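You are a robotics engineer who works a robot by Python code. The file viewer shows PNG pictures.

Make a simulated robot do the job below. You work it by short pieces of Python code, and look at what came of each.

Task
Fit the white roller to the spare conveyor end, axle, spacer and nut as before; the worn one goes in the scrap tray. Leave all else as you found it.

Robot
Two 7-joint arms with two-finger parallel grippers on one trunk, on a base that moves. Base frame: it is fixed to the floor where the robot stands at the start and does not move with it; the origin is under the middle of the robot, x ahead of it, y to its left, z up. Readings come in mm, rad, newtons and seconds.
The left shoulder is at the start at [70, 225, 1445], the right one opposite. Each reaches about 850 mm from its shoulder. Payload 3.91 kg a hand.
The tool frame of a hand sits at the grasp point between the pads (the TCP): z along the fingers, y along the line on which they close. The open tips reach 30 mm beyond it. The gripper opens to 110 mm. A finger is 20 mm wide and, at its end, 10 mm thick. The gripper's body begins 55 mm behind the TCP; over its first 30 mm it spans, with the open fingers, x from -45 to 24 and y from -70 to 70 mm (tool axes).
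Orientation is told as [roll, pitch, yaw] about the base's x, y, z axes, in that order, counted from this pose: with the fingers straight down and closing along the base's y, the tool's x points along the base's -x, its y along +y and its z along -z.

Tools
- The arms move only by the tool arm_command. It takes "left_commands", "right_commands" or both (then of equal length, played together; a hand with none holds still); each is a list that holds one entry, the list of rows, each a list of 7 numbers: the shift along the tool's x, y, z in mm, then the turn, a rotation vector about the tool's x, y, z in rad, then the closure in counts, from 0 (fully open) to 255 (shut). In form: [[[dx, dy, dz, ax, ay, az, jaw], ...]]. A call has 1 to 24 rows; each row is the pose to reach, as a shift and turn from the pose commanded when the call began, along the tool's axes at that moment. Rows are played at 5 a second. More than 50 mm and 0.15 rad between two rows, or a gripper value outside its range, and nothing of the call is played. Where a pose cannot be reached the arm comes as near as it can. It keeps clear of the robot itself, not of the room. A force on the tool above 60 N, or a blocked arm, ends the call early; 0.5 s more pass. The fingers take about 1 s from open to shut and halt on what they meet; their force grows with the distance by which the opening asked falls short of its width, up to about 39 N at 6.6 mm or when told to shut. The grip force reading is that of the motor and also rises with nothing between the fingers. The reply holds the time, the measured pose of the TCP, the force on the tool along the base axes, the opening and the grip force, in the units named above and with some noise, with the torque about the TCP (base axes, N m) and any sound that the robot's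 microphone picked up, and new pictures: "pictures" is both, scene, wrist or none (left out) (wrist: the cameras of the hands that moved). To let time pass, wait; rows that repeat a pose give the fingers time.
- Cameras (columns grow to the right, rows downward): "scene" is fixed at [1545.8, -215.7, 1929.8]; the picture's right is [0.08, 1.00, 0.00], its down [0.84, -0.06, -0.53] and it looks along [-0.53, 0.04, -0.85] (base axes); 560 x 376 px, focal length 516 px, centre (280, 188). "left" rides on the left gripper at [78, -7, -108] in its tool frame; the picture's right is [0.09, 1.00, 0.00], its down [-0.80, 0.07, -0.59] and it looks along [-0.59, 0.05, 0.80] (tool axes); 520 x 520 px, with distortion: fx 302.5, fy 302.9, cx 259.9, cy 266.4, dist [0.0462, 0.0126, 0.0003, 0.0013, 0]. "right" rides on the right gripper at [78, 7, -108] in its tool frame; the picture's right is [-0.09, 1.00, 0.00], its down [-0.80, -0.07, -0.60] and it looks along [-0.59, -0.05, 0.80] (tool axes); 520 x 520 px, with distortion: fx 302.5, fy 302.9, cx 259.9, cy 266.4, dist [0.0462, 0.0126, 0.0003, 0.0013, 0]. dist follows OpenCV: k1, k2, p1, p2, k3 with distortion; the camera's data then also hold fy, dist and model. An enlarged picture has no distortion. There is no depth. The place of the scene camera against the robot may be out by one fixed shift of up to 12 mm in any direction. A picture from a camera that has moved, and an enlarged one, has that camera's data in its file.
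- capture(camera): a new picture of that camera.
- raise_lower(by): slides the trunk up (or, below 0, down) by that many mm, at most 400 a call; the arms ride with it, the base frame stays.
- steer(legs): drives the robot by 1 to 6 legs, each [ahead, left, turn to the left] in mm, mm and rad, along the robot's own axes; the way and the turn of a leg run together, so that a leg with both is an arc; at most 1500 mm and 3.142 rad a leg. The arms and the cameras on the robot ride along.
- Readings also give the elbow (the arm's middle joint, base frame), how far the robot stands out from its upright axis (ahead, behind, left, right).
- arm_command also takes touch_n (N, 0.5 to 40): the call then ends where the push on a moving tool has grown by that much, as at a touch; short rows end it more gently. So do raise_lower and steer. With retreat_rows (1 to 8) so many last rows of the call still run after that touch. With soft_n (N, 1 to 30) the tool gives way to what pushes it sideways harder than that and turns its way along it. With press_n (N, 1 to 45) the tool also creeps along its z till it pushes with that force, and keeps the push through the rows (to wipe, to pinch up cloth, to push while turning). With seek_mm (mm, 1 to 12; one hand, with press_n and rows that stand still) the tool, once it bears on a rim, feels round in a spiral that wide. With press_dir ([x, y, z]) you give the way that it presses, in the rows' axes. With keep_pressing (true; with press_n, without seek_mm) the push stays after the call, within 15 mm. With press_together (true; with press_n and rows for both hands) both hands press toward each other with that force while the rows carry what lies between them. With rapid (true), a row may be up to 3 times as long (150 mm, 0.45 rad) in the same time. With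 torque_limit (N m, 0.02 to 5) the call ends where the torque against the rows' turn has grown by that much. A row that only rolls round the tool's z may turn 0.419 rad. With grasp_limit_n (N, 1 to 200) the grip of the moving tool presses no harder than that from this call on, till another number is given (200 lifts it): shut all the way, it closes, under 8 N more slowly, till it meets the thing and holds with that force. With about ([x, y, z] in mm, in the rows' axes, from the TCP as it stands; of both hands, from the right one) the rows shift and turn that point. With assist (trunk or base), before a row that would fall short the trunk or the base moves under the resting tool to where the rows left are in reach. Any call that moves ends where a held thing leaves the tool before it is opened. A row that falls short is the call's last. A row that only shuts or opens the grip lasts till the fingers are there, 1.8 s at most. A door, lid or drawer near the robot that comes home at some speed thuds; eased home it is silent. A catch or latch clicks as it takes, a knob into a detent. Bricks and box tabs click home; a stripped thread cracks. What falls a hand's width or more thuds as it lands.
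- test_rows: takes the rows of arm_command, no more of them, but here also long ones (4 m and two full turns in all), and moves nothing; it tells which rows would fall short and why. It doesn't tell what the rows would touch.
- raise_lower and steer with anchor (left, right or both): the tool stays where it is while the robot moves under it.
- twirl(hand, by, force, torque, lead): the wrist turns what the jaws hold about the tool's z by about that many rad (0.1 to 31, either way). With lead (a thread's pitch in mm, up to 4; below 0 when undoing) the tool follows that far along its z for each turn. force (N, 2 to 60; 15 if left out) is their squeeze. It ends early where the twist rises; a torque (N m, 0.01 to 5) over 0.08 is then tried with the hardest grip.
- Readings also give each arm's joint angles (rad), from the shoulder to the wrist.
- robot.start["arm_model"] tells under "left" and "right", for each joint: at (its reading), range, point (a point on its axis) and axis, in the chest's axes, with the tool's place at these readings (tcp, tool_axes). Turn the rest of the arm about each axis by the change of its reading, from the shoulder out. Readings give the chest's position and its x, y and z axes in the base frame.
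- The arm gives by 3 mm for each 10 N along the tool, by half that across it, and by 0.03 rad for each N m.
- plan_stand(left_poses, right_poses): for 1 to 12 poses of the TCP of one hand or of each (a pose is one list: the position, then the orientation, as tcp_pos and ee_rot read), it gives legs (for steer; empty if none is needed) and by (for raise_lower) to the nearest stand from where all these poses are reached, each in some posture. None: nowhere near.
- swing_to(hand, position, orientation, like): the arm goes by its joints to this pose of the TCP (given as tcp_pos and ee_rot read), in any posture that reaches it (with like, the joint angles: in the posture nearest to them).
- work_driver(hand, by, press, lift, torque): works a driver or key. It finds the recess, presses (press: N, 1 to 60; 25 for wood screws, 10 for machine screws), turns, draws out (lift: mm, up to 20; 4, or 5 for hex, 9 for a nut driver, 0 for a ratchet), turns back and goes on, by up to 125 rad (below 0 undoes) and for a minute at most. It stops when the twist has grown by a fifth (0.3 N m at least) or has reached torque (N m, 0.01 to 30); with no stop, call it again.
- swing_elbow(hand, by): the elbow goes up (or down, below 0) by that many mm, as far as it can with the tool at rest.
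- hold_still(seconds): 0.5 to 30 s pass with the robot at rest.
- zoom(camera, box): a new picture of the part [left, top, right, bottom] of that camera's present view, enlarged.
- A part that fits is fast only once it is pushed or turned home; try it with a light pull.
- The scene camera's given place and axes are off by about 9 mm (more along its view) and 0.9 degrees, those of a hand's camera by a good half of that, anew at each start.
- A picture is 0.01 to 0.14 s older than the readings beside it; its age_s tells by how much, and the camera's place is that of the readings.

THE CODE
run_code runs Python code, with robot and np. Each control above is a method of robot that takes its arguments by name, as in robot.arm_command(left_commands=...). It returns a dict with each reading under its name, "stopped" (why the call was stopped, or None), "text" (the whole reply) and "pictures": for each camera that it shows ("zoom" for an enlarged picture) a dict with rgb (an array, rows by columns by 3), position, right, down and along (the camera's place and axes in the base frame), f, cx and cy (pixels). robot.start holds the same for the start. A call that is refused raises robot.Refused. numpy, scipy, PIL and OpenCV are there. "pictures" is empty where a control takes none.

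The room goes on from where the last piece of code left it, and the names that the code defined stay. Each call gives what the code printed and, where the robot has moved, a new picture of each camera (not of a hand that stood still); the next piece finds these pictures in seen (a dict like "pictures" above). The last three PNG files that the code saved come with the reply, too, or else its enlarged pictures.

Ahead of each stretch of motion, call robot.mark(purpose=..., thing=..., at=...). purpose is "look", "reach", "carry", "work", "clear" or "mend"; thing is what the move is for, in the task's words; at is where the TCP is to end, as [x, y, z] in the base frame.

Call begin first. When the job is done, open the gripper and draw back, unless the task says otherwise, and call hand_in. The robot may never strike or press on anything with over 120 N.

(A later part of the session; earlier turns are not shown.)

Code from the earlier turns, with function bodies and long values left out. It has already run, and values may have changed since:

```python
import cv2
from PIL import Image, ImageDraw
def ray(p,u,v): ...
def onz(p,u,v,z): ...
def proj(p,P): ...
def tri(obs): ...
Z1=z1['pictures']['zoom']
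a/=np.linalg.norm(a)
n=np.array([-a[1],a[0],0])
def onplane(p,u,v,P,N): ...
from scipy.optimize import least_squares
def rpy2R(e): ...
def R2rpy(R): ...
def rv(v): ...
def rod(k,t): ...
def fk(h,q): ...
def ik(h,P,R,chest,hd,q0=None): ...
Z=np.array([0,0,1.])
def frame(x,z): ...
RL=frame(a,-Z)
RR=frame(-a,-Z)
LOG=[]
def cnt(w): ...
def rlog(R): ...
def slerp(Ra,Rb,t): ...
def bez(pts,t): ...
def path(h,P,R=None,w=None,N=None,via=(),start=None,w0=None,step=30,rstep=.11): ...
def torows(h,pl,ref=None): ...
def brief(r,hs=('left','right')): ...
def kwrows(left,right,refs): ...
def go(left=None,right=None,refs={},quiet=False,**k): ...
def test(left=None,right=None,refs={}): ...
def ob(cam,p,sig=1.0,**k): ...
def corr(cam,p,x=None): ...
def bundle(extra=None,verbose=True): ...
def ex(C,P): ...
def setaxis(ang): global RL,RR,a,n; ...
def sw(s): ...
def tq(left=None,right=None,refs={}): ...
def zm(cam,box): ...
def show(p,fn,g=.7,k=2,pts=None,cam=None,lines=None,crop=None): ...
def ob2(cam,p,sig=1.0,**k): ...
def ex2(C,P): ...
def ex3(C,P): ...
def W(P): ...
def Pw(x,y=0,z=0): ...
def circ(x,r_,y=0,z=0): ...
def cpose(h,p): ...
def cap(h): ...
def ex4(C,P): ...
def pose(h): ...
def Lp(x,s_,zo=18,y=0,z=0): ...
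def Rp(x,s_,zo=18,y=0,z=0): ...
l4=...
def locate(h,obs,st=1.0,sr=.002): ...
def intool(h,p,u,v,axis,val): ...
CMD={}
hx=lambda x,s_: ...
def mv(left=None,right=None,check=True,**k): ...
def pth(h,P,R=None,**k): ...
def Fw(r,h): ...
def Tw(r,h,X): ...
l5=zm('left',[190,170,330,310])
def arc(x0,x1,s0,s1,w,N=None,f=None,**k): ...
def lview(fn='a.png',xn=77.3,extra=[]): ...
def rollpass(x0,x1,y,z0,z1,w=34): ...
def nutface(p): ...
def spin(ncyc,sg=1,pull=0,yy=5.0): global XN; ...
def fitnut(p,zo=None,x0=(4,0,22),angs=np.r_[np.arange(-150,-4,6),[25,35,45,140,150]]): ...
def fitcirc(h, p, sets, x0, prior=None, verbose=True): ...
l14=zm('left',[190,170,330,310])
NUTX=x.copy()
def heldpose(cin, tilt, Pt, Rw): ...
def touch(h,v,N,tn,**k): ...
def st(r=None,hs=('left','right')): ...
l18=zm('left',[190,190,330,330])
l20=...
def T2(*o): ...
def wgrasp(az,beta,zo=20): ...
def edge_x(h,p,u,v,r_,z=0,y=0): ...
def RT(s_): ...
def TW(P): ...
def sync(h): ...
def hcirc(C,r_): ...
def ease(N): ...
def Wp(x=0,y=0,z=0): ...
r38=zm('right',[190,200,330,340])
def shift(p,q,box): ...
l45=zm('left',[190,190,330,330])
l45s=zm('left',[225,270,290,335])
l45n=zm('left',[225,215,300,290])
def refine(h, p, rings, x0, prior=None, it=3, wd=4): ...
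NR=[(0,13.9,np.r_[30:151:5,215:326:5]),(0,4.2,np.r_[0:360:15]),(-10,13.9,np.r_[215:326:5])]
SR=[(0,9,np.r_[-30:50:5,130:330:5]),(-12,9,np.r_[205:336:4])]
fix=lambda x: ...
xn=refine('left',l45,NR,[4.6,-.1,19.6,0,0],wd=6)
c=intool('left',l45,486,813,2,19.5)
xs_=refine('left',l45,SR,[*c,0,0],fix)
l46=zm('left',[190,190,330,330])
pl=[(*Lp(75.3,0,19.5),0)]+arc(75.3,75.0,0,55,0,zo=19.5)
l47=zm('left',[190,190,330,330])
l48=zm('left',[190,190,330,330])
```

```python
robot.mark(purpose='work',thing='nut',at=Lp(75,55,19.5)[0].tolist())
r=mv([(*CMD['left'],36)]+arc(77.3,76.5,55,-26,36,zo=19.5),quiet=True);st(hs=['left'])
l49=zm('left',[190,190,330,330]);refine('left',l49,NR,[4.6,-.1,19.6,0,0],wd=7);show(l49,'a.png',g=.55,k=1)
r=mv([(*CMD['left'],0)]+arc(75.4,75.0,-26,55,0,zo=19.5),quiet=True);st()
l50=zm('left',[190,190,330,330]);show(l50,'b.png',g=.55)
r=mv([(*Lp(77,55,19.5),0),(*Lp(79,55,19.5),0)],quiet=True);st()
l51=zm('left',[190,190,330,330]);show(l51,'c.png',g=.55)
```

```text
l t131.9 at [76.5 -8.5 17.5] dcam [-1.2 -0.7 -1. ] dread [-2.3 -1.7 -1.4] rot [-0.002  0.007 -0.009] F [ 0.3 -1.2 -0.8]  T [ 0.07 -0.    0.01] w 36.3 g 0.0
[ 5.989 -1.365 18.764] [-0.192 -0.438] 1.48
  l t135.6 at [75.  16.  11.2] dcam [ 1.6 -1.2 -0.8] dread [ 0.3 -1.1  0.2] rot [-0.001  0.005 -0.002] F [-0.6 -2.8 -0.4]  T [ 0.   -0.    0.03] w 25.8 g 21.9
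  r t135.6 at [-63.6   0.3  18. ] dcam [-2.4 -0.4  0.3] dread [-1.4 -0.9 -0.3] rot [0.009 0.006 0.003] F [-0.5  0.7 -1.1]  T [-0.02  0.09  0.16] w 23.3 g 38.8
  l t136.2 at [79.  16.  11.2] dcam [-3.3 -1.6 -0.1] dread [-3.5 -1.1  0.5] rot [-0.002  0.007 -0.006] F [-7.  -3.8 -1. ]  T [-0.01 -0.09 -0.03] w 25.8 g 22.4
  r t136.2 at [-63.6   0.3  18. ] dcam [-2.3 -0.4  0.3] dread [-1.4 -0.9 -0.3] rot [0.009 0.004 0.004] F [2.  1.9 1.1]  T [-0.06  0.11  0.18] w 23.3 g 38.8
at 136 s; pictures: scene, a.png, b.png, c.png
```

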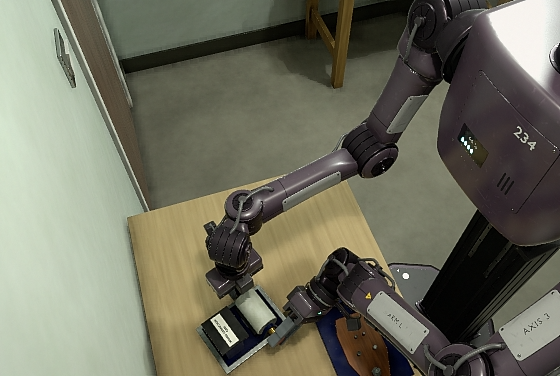

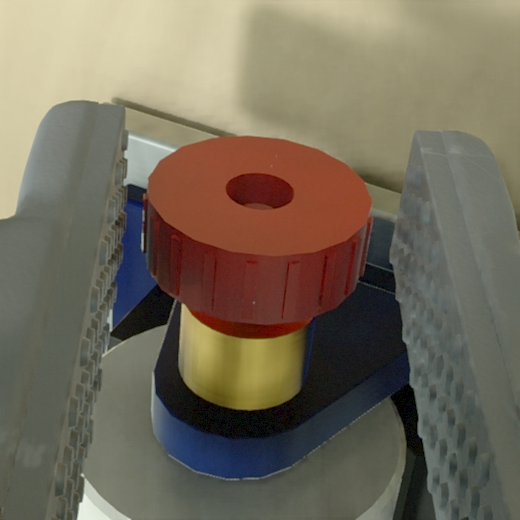

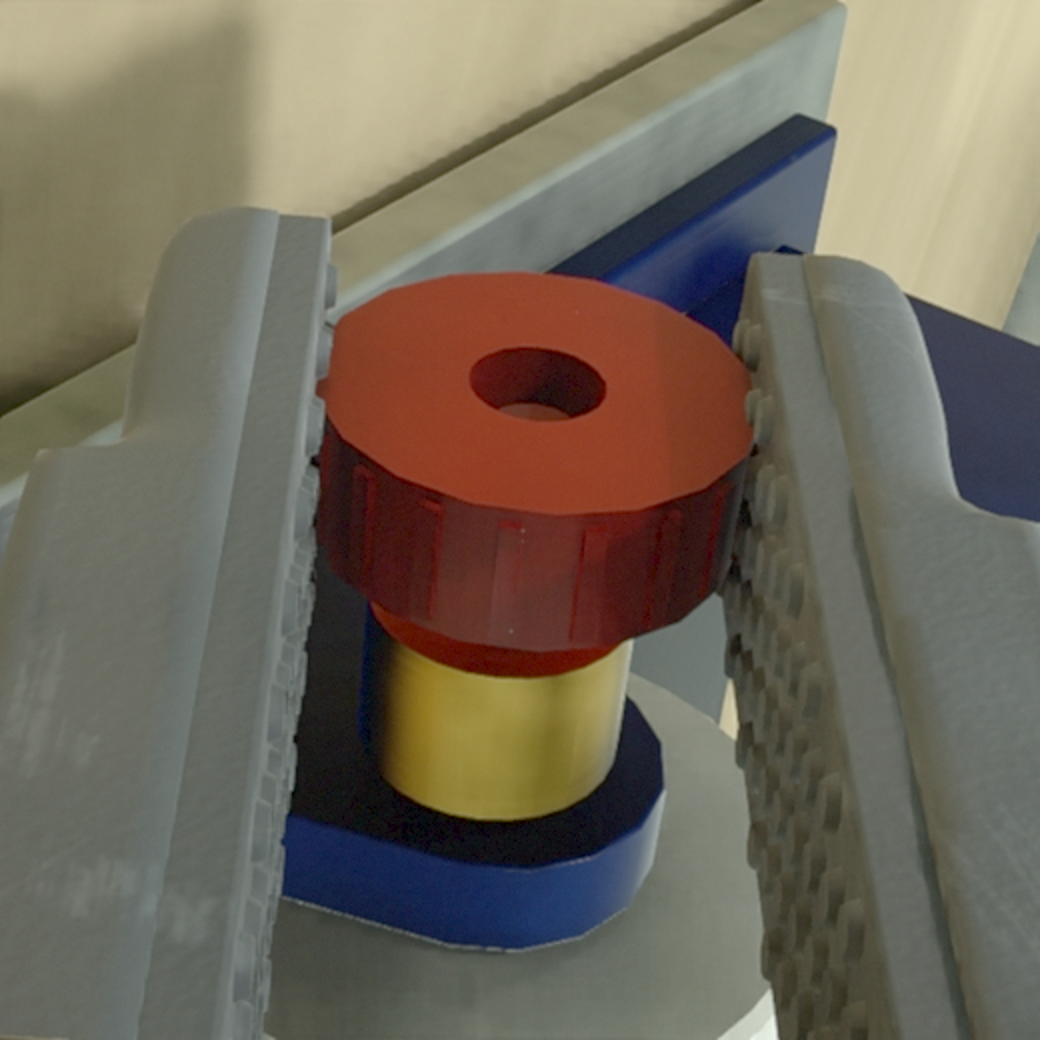

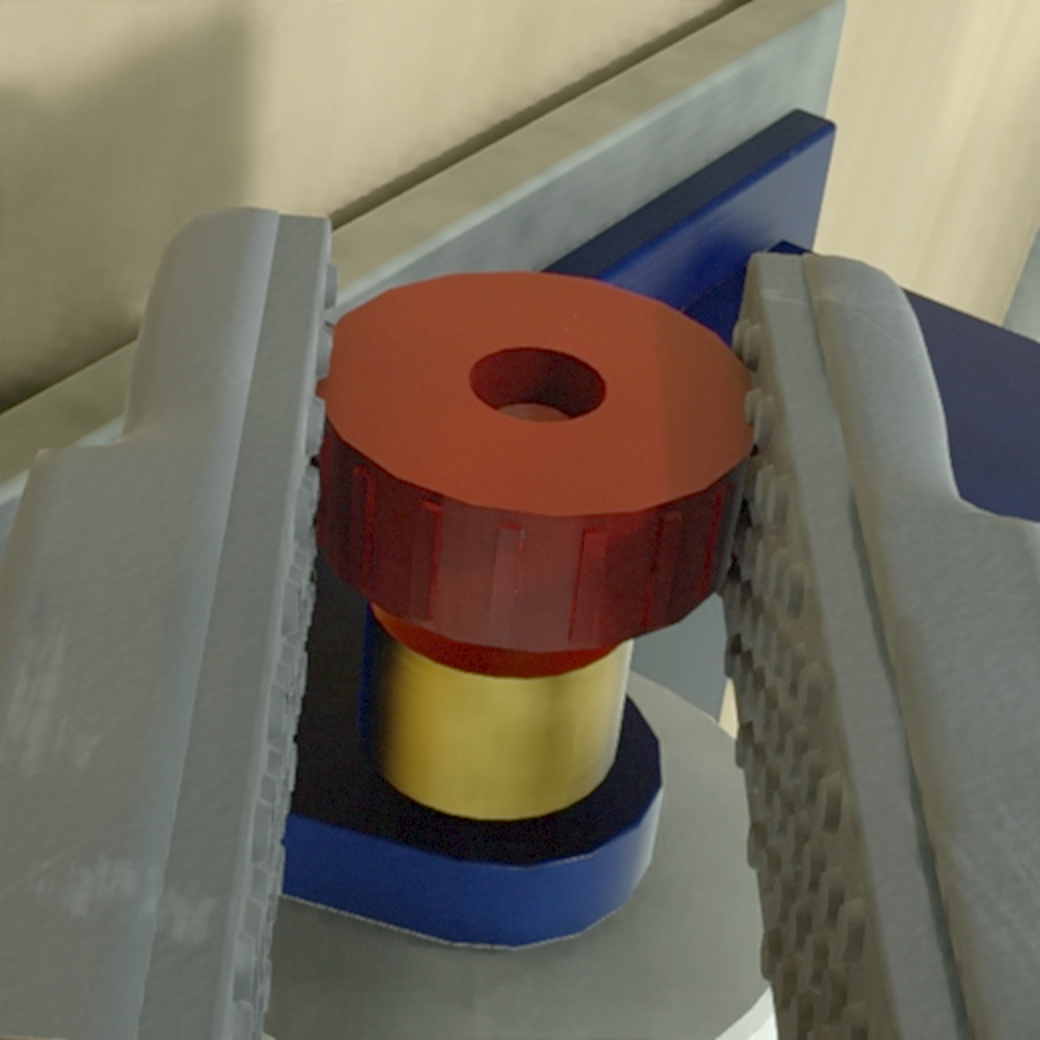

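```python
robot.mark(purpose='work',thing='nut',at=Lp(74,0,25)[0].tolist())
XN=79.2;LEAD=.39
st0=Lp(75.3,55,19.5)
pl=[(*st0,0),(*st0,34)]+path('left',*Lp(XN,0,25,y=-1),w=34,w0=34,N=9,start=st0)
r=mv(pl,quiet=True);st(hs=['left'])
l52=zm('left',[190,170,330,310]);f=fitnut(l52,25);print(f,fitnut(l52))
YO=-1-float(f[0][1]+.2);print('centre y',YO)
CMD['left']=(CMD['left'][0]-float(np.clip(YO,-1.5,1.5))*n,CMD['left'][1])
yy=5.3+(r['left_grip_width']-34.3)/2
l53=spin(2,sg=-1,yy=yy);show(l53,'a.png',g=.6)
```

```text
l t139.3 at [79.2 -1.  25. ] dcam [ 0.  -0.5  0.3] dread [-0.5 -0.7  1. ] rot [ 0.002  0.005 -0.006] F [-0.2 -0.1  0.3]  T [ 0.04 -0.02  0.  ] w 34.1 g 0.1
(array([ 2.9 , -0.38, 25.  ]), 0.84) (array([ 2.49, -0.3 , 25.77]), 0.74)
centre y -0.8200000000000001
  l t143.8 at [77.6  5.2 25. ] dcam [-0.5 -1.9 -0.5] dread [-1.  -1.4 -1. ] rot [-0.001  0.004 -0.006] F [ 0.5 -1.  -0.5]  T [ 0.    0.02 -0.01] w 34.1 g 0.0
  r t143.8 at [-63.6   0.3  18. ] dcam [-1.  -0.4 -0. ] dread [-1.5 -0.8 -0.3] rot [ 0.008  0.006 -0.003] F [ 0.2  0.3 -0.1]  T [0.02 0.01 0.04] w 23.3 g 38.9
XN 77.64 (array([ 2.24,  3.67, 25.  ]), 1.32) face 79.88
at 144 s; pictures: scene, left, a.png
```

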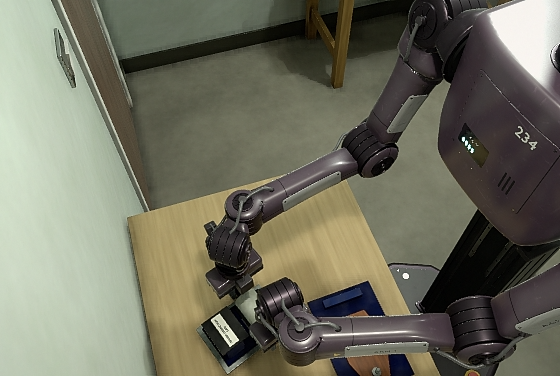

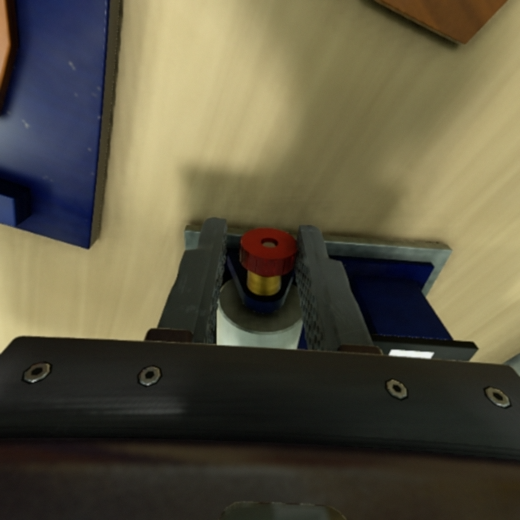

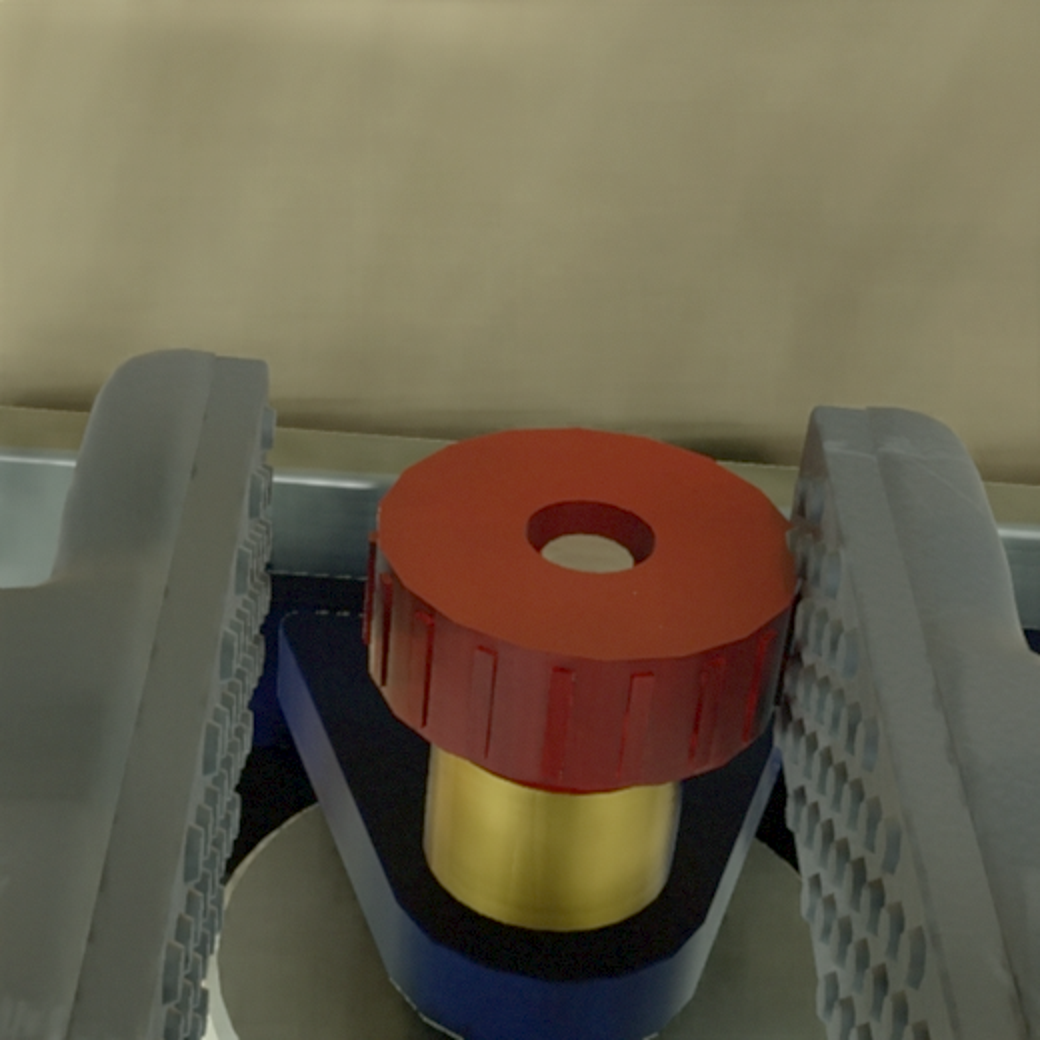

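```python
LEAD=.45
l54=spin(2,sg=-1,yy=yy+.1);show(l54,'a.png',g=.6,k=1)
l55=spin(1,sg=-1,yy=yy+.1);show(l55,'b.png',g=.6)
```

```text
l t149.0 at [75.8  5.3 25. ] dcam [ 0.4 -1.   1.3] dread [-1.  -1.3  0.7] rot [-0.003  0.005 -0.004] F [ 2.2 -1.9 -1. ]  T [-0.04  0.04  0.  ] w 34.2 g 1.1
  r t149.0 at [-63.6   0.3  18. ] dcam [-1.2 -0.3  0.1] dread [-1.5 -0.9 -0.2] rot [ 0.009  0.005 -0.002] F [-0.6  0.4 -0.8]  T [-0.01  0.04  0.08] w 23.3 g 38.9
XN 75.84 (array([ 2.3 ,  3.43, 25.  ]), 1.01) face 78.14
  l t151.6 at [74.9  5.3 25. ] dcam [-2.  -1.4 -0.7] dread [-1.7 -1.2  1.5] rot [-0.001  0.005 -0.005] F [-0.2  0.4 -0.6]  T [-0.01 -0.    0.02] w 33.9 g 0.9
  r t151.6 at [-63.6   0.3  18. ] dcam [-1.  -0.4 -0.1] dread [-1.5 -1.  -0.3] rot [ 0.008  0.005 -0.002] F [-0.1  0.3 -1.2]  T [0.01 0.08 0.01] w 23.3 g 38.7
XN 74.94 (array([ 4.04,  3.56, 25.  ]), 0.91) face 78.98
at 152 s; pictures: scene, left, a.png, b.png
```

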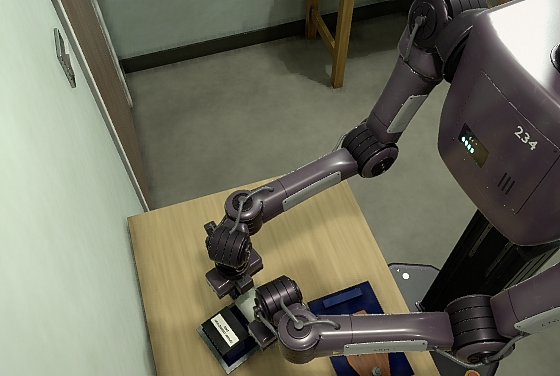

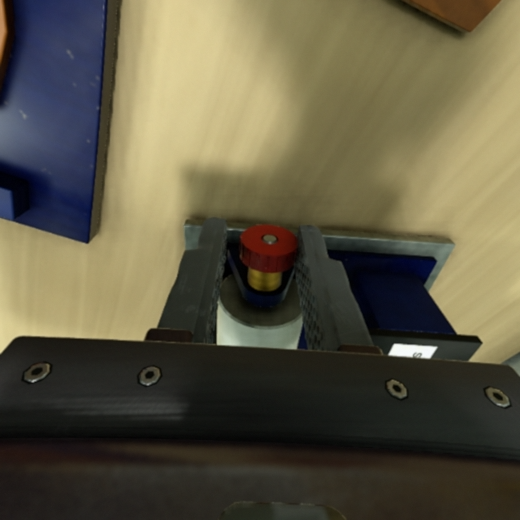

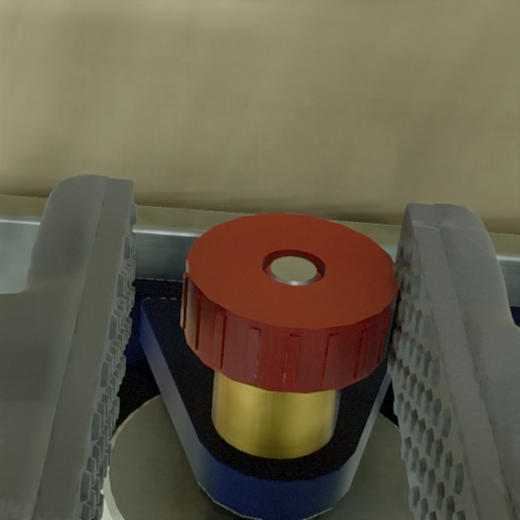

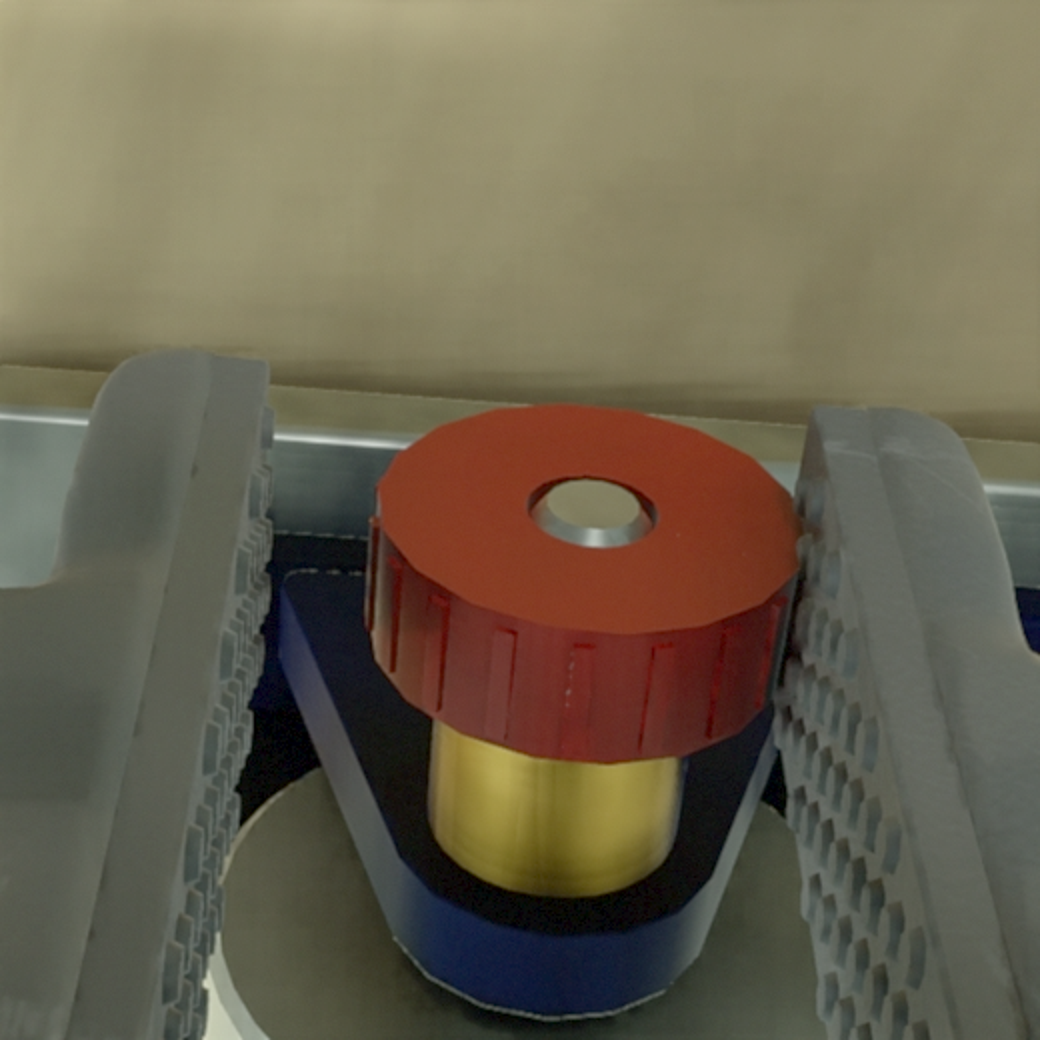

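```python
robot.mark(purpose='work',thing='nut',at=Lp(74,0,19)[0].tolist())
XN=75.3
pl=rollpass(XN,XN-.4,-5.3,25,-9)+rollpass(XN-.4,XN-.7,5.5,-9,19)+[(*Lp(74.5,-1,19,y=1.5),34),(*Lp(74.3,-7,19,y=.6),34),(*Lp(74,-14,19,y=.6),34),(*Lp(74,-18,19,y=.6),34)]
r=mv(pl,quiet=True);st()
l56=zm('left',[190,170,330,310]);show(l56,'a.png',g=.6);x=refine('left',l56,NR,[4.6,-.1,20,0,0],wd=9)
refine('left',l4,NR,[5,.5,19,0,0],wd=6)
```

```text
l t155.5 at [74.  -5.3 18.1] dcam [-0.  -1.9  0.6] dread [ 0.3 -0.6  0.4] rot [-0.002  0.001 -0.005] F [0.4 0.3 0.3]  T [0.03 0.03 0.01] w 33.8 g 0.0
  r t155.5 at [-63.6   0.3  18. ] dcam [-0.9 -0.4  0. ] dread [-1.2 -1.  -0.2] rot [ 0.008  0.006 -0.005] F [-0.2  0.1 -1.1]  T [ 0.01 -0.04 -0.02] w 23.3 g 38.9
[ 3.544  0.131 18.781] [ 0.755 -3.535] 5.46
[ 5.297  0.247 18.679] [ 0.062 -0.375] 0.8
at 156 s; pictures: scene, left, a.png
```

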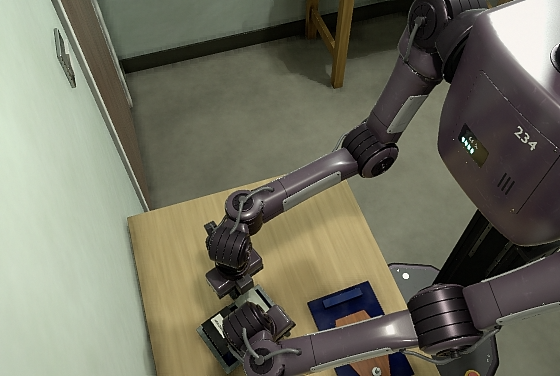

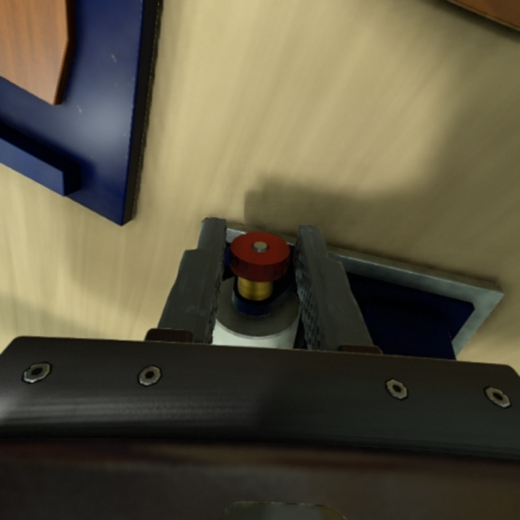

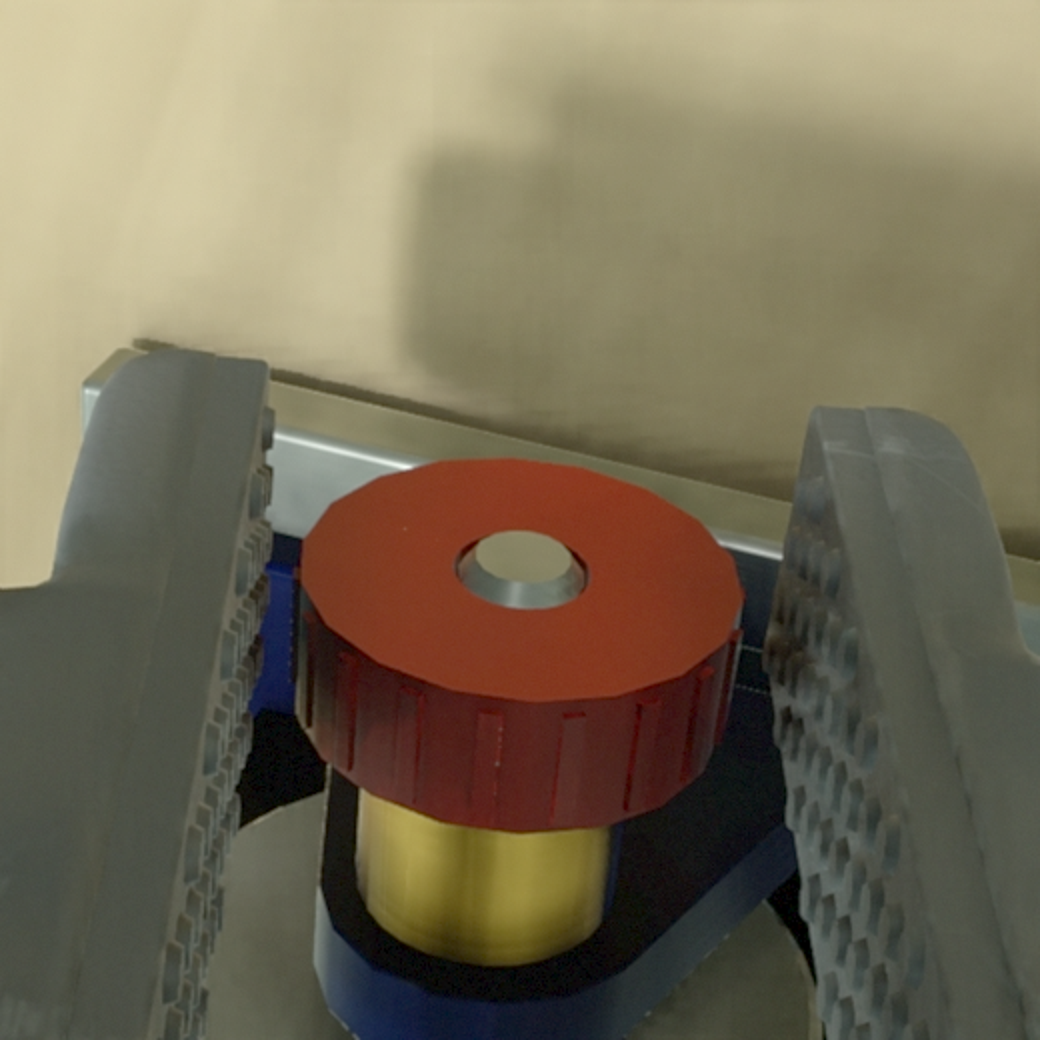

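```python
x=refine('left',l56,NR,[3.0,-.9,19.5,0,0],wd=5)
P,R=CMD['left'];Pn=P+R[:,1]*float(x[1]+.2)
robot.mark(purpose='work',thing='nut',at=Lp(74,30,18.5)[0].tolist())
r=mv([(Pn,R,32),(Pn,R,0)],quiet=True);CMD['left']=Lp(74,-18,18.6);st()
def curS():
    P,R=pose('left');z=-R[:,2];return float(np.degrees(np.arctan2(z@n,z@Z)))
pl=[(*Lp(74-.2*i/22,-18+70*i/22,18.6),0) for i in range(1,23)]
r=mv(pl,quiet=True,torque_limit=.12);sN=curS();print('s',sN)
if r['stopped']: CMD['left']=Lp(74-.2*(sN+18)/70,sN,18.6)
st()
l57=zm('left',[190,170,330,310]);show(l57,'a.png',g=.6)
```

```text
[ 2.459 -0.88  19.597] [ 0.03 -0.58] 0.82
  l t156.5 at [74.  -5.7 17.7] dcam [ 0.1 -1.2  1.1] dread [-1.3 -0.3  0.6] rot [ 0.     0.001 -0.005] F [-0.   1.1  1.2]  T [-0.03  0.01 -0.  ] w 25.7 g 22.2
  r t156.5 at [-63.6   0.3  18. ] dcam [-0.9 -0.4  0.1] dread [-1.2 -1.  -0.2] rot [ 0.008  0.005 -0.005] F [ 0.4  0.4 -1.6]  T [-0.03  0.02  0.02] w 23.3 g 39.3
s 40.416535658738105
  l t161.1 at [73.8 12.1 14.2] dcam [1.3 0.  1.1] dread [-0.3  0.5  1. ] rot [ 0.     0.002 -0.   ] F [-0.3 -1.5  0.6]  T [-0.13 -0.03 -0.02] w 25.2 g 20.5
  r t161.1 at [-63.6   0.3  18. ] dcam [-0.8 -0.3  0.1] dread [-1.2 -0.9 -0.2] rot [ 0.007  0.004 -0.002] F [ 0.7  0.  -0.9]  T [0.04 0.19 0.02] w 23.3 g 39.1
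   >> stopped in row 19 (left hand): the torque grew by the amount asked; the commanded pose is now the measured one
at 161 s; pictures: scene, left, a.png
```

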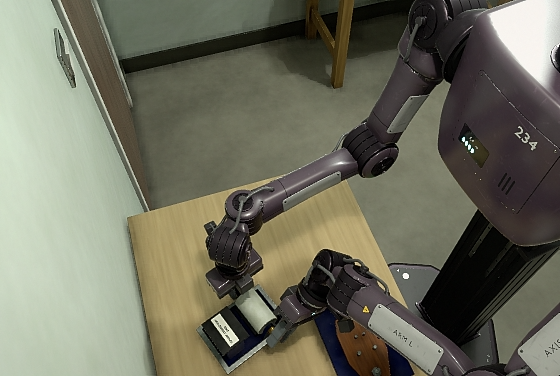

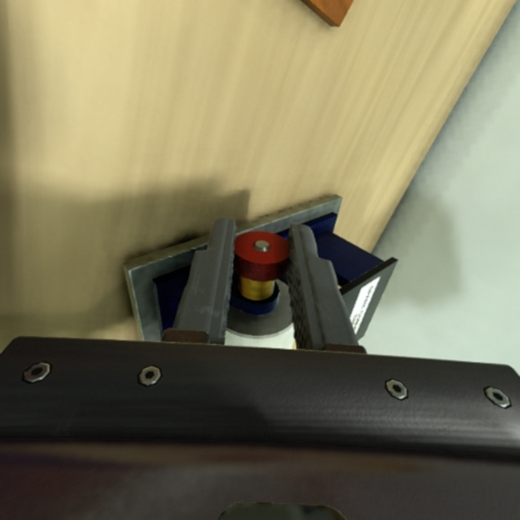

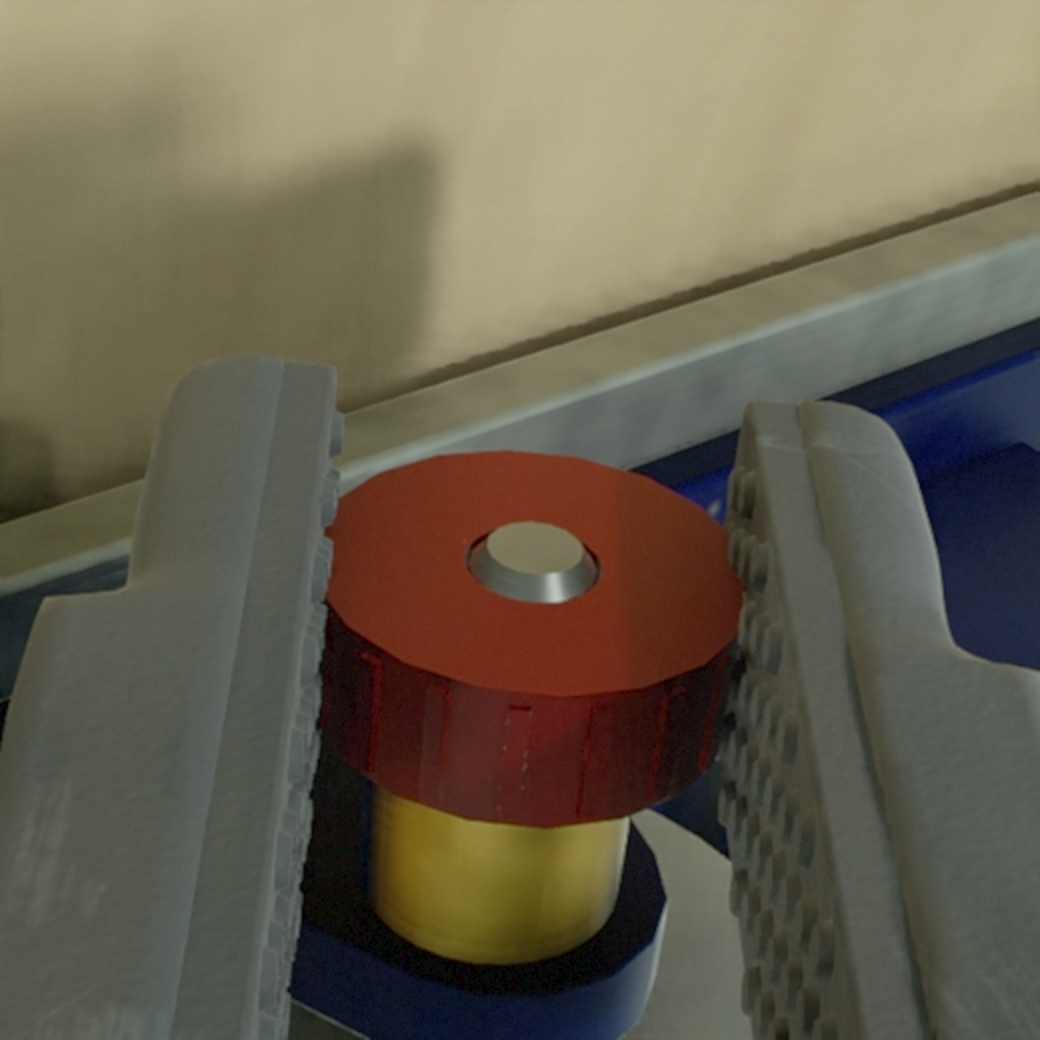

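```python
robot.mark(purpose='work',thing='nut',at=Lp(73.8,sN+6,18.6)[0].tolist())
s0=sN
pl=[(*Lp(73.8,s0+.7*i,18.6),0) for i in range(1,19)]
r=mv(pl,quiet=True,torque_limit=.36,grasp_limit_n=200);sN=curS();print('s',sN)
if r['stopped']: CMD['left']=Lp(73.8,sN,18.6)
st()
l58=zm('left',[190,170,330,310]);r58=zm('right',[190,200,330,340]);print(shift(r38,r58,(195,315,310,355)),shift(r38,r58,(190,70,290,210)))
I=np.concatenate([l5['rgb'][205:425,150:390],l57['rgb'][215:435,150:390],l58['rgb'][215:435,150:390]],1);Image.fromarray(np.clip((I/255.)**.55*255,0,255).astype('uint8')).resize((1800,550),Image.BICUBIC).save('b.png')
```

```text
s 52.54779798084363
  l t167.0 at [73.8 14.9 11.2] dcam [0.1 1.1 0.1] dread [-0.9  0.7  0.3] rot [ 0.008  0.004 -0.001] F [2.9 2.1 4. ]  T [ 0.22  0.14 -0.08] w 24.8 g 37.8
  r t167.0 at [-63.6   0.3  18. ] dcam [-0.7 -0.4  0. ] dread [-1.2 -0.9 -0.2] rot [ 0.007  0.005 -0.003] F [-2.  -1.4 -2.9]  T [ 0.06 -0.08  0.06] w 23.3 g 38.2
(np.int64(0), np.int64(-1), np.float32(0.8110932)) (np.int64(0), np.int64(-1), np.float32(0.9780055))
at 167 s; pictures: scene, left, b.png
```

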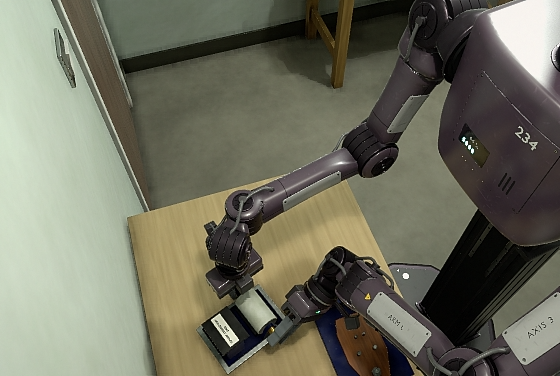

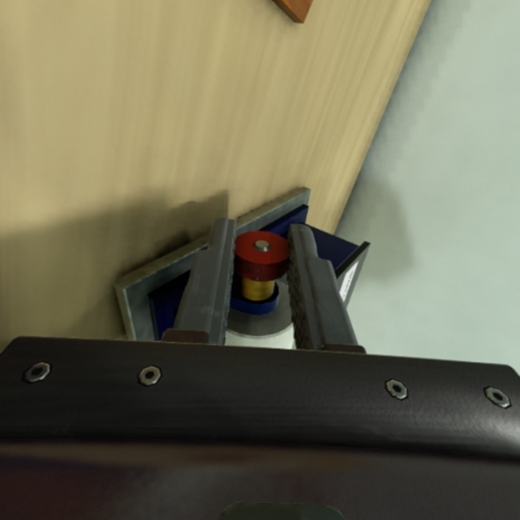

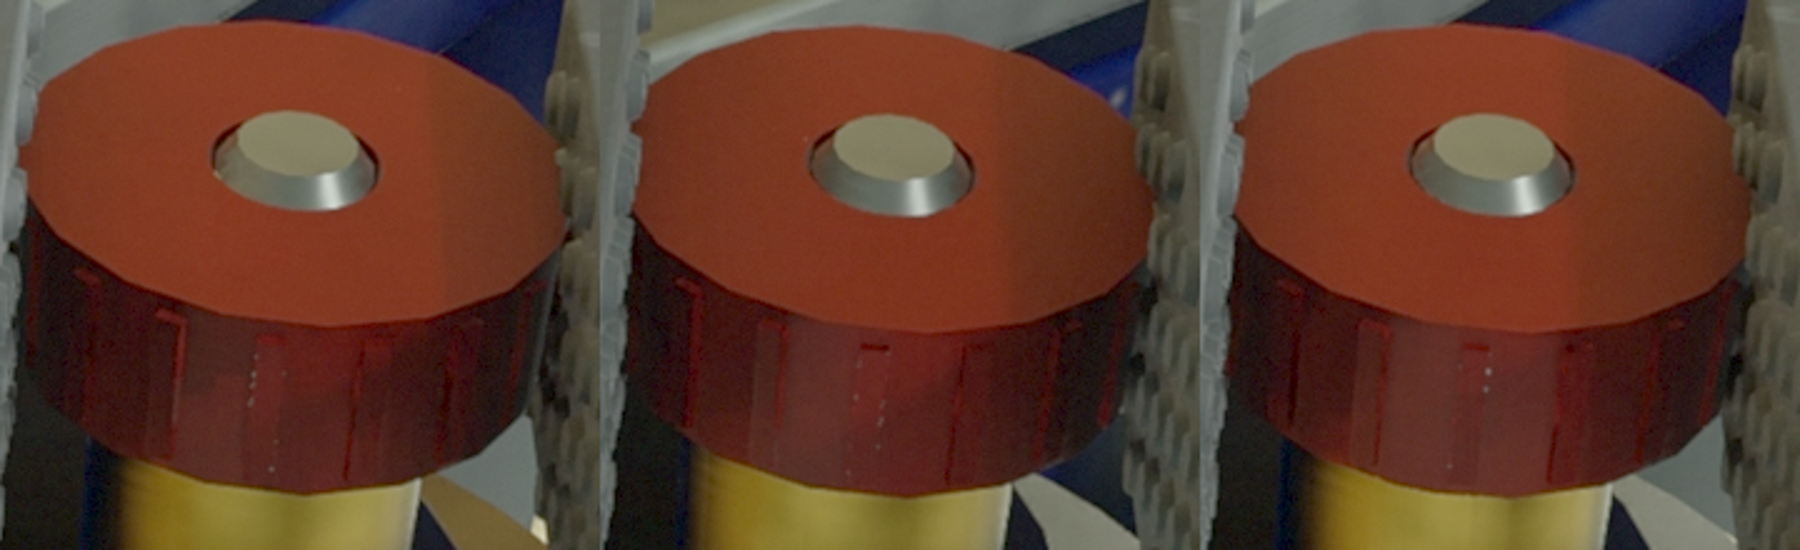

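```python
PLc,RLc=CMD['left'];PRc,RRc=CMD['right']
tl=Pw(125,95,125);tr=Pw(-105,10,150)
robot.mark(purpose='clear',thing='spare conveyor end',at=tl.tolist())
pl=[(PLc,RLc,38)]+pth('left',tl,sw(35)@RL,N=10,via=[PLc-90*RLc[:,2]+5*a])
pr=[(PRc,RRc,38)]+pth('right',tr,sw(8)@RR,N=10,via=[PRc+80*Z-6*a])
ws=[38,38,40,44,54,68,84,100,110,110,110]
pl=[(P,R,w) for (P,R,_),w in zip(pl,ws)];pr=[(P,R,w) for (P,R,_),w in zip(pr,ws)]
r=mv(pl,pr,quiet=True);st()
def around(h,X,hw):
    u,v=proj(corr(h,cap(h)),X)[0];return zm(h,[int(max(0,u-hw)),int(max(0,v-hw)),int(u+hw),int(v+hw)])
show(around('left',Pw(20),75),'a.png');show(around('right',Pw(0),85),'b.png');sf=zm('scene',[185,270,305,376]);show(sf,'c.png',g=.8)
print('conveyor shift px',shift(Z1,sf,(110,150,260,360)))
print([l for t in LOG for l in t.split('\n') if any(k in l.lower() for k in ('sound','thud','crack','click','heard'))])
```

```text
l t171.4 at [125.  95. 125.] dcam [ 1.3  0.2 -0.2] dread [-0.4 -0.3  0.3] rot [ 0.001  0.001 -0.   ] F [-0.4 -0.4 -0.9]  T [-0.03 -0.    0.  ] w 109.7 g 0.0
  r t171.4 at [-105.   10.  150.] dcam [-0.4 -1.   0.1] dread [-0.6 -1.2 -0.1] rot [ 0.013  0.005 -0.002] F [ 0.7  0.5 -0.4]  T [-0.    0.02 -0.03] w 109.9 g 0.1
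conveyor shift px (np.int64(0), np.int64(1), np.float32(0.97856))
[]
at 171 s; pictures: scene, right, left, a.png, b.png, c.png
```

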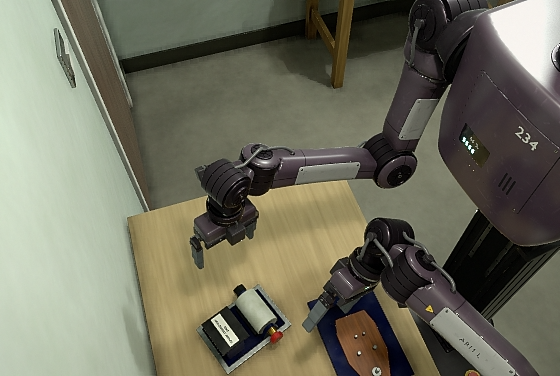

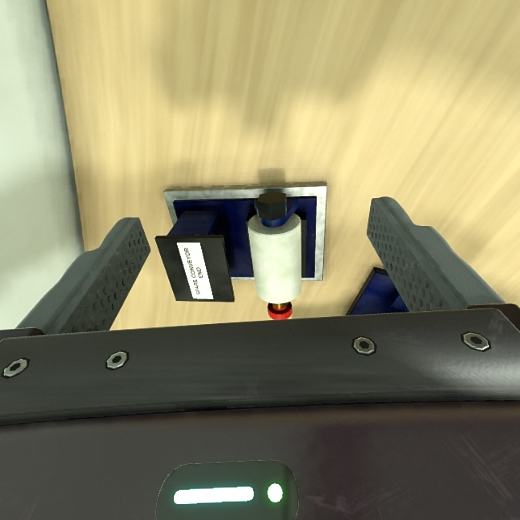

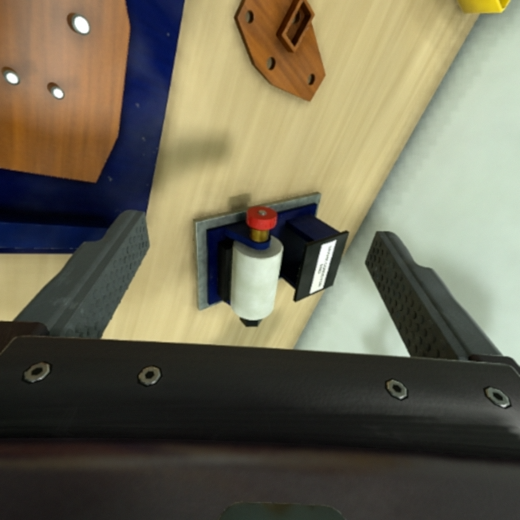

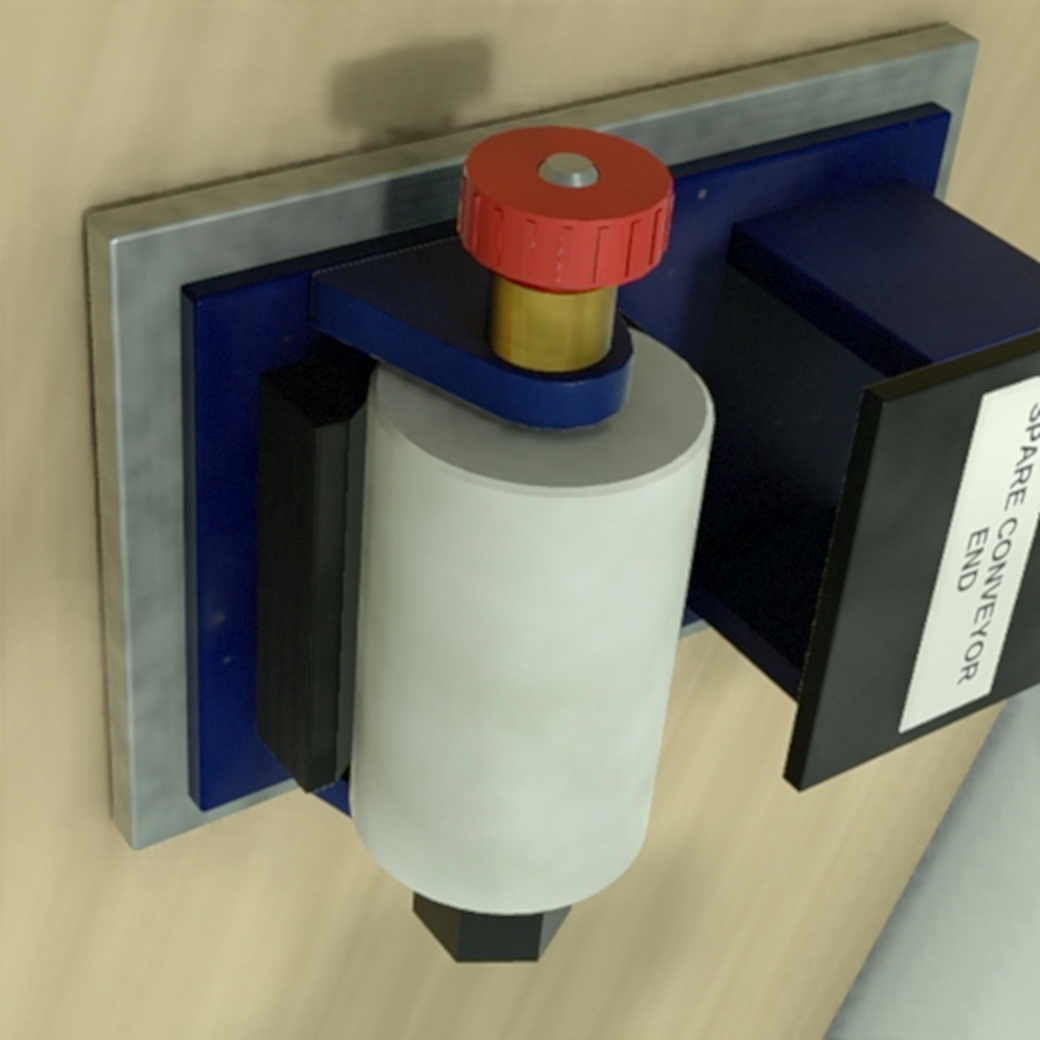

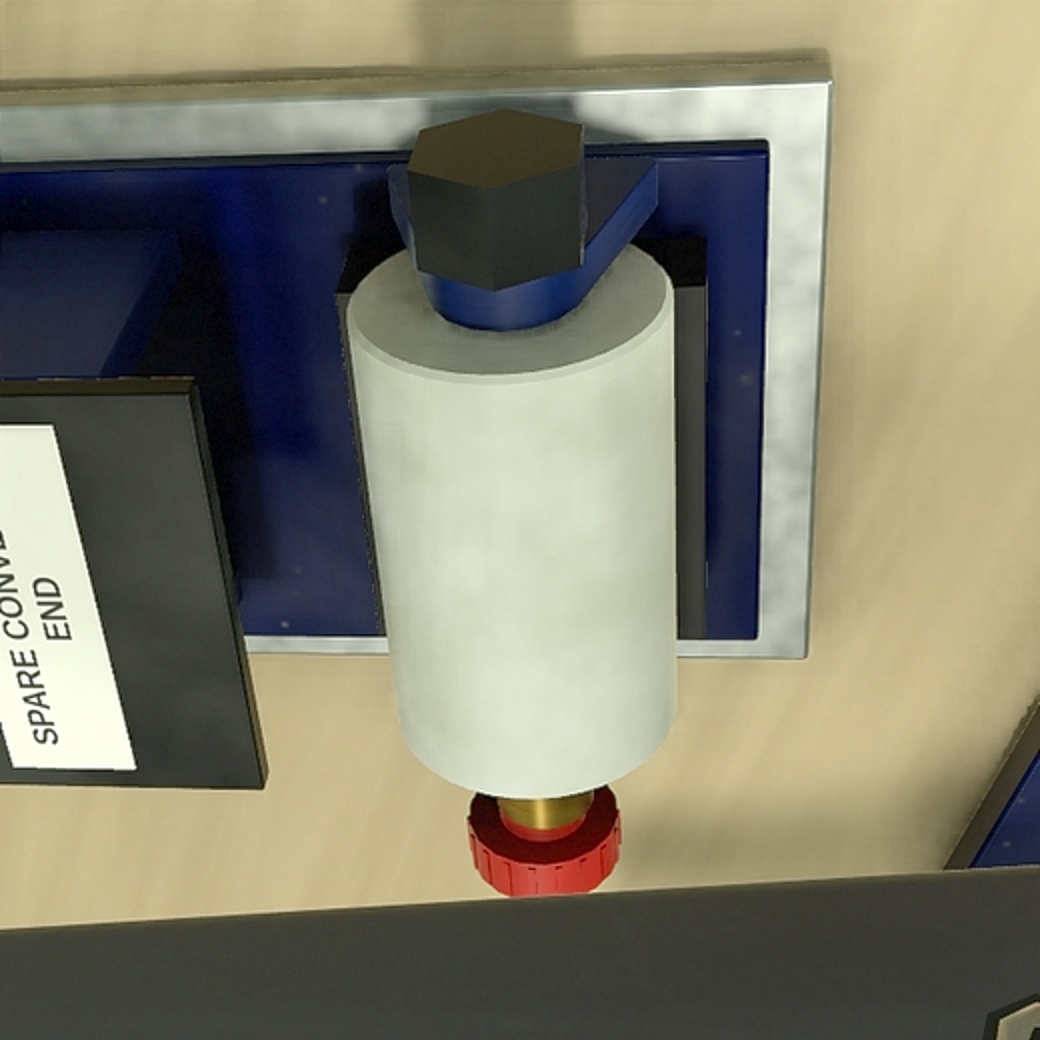

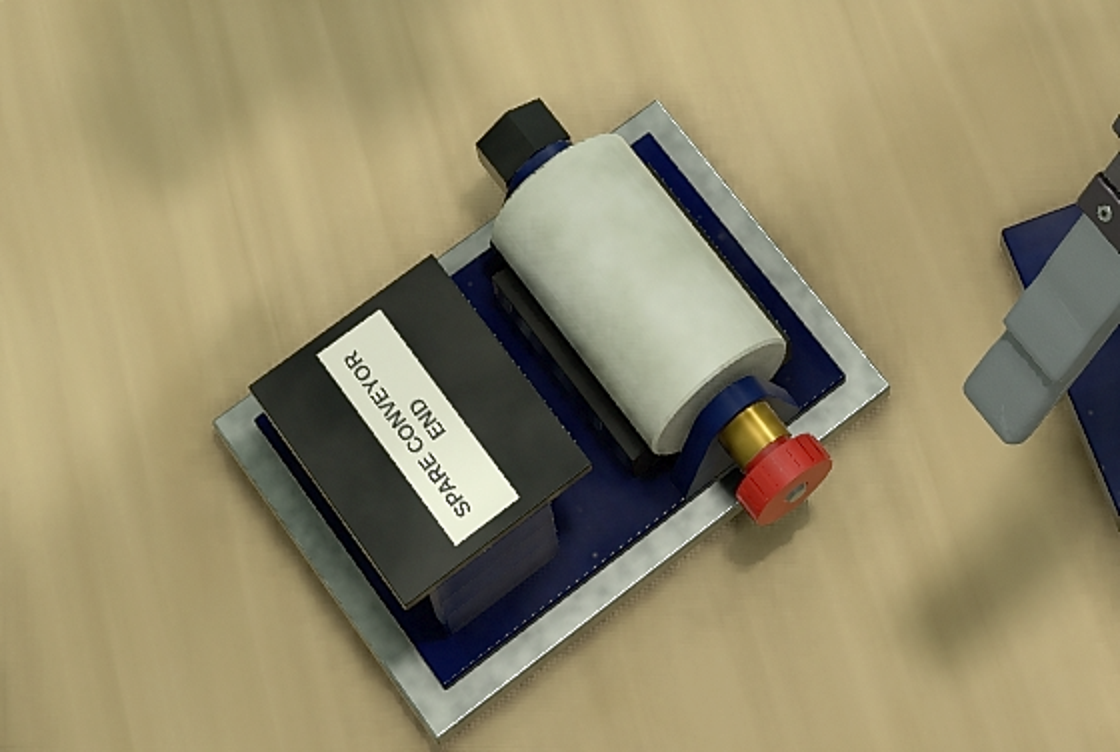

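Request:
hand_in()

```text
Handed in.
```

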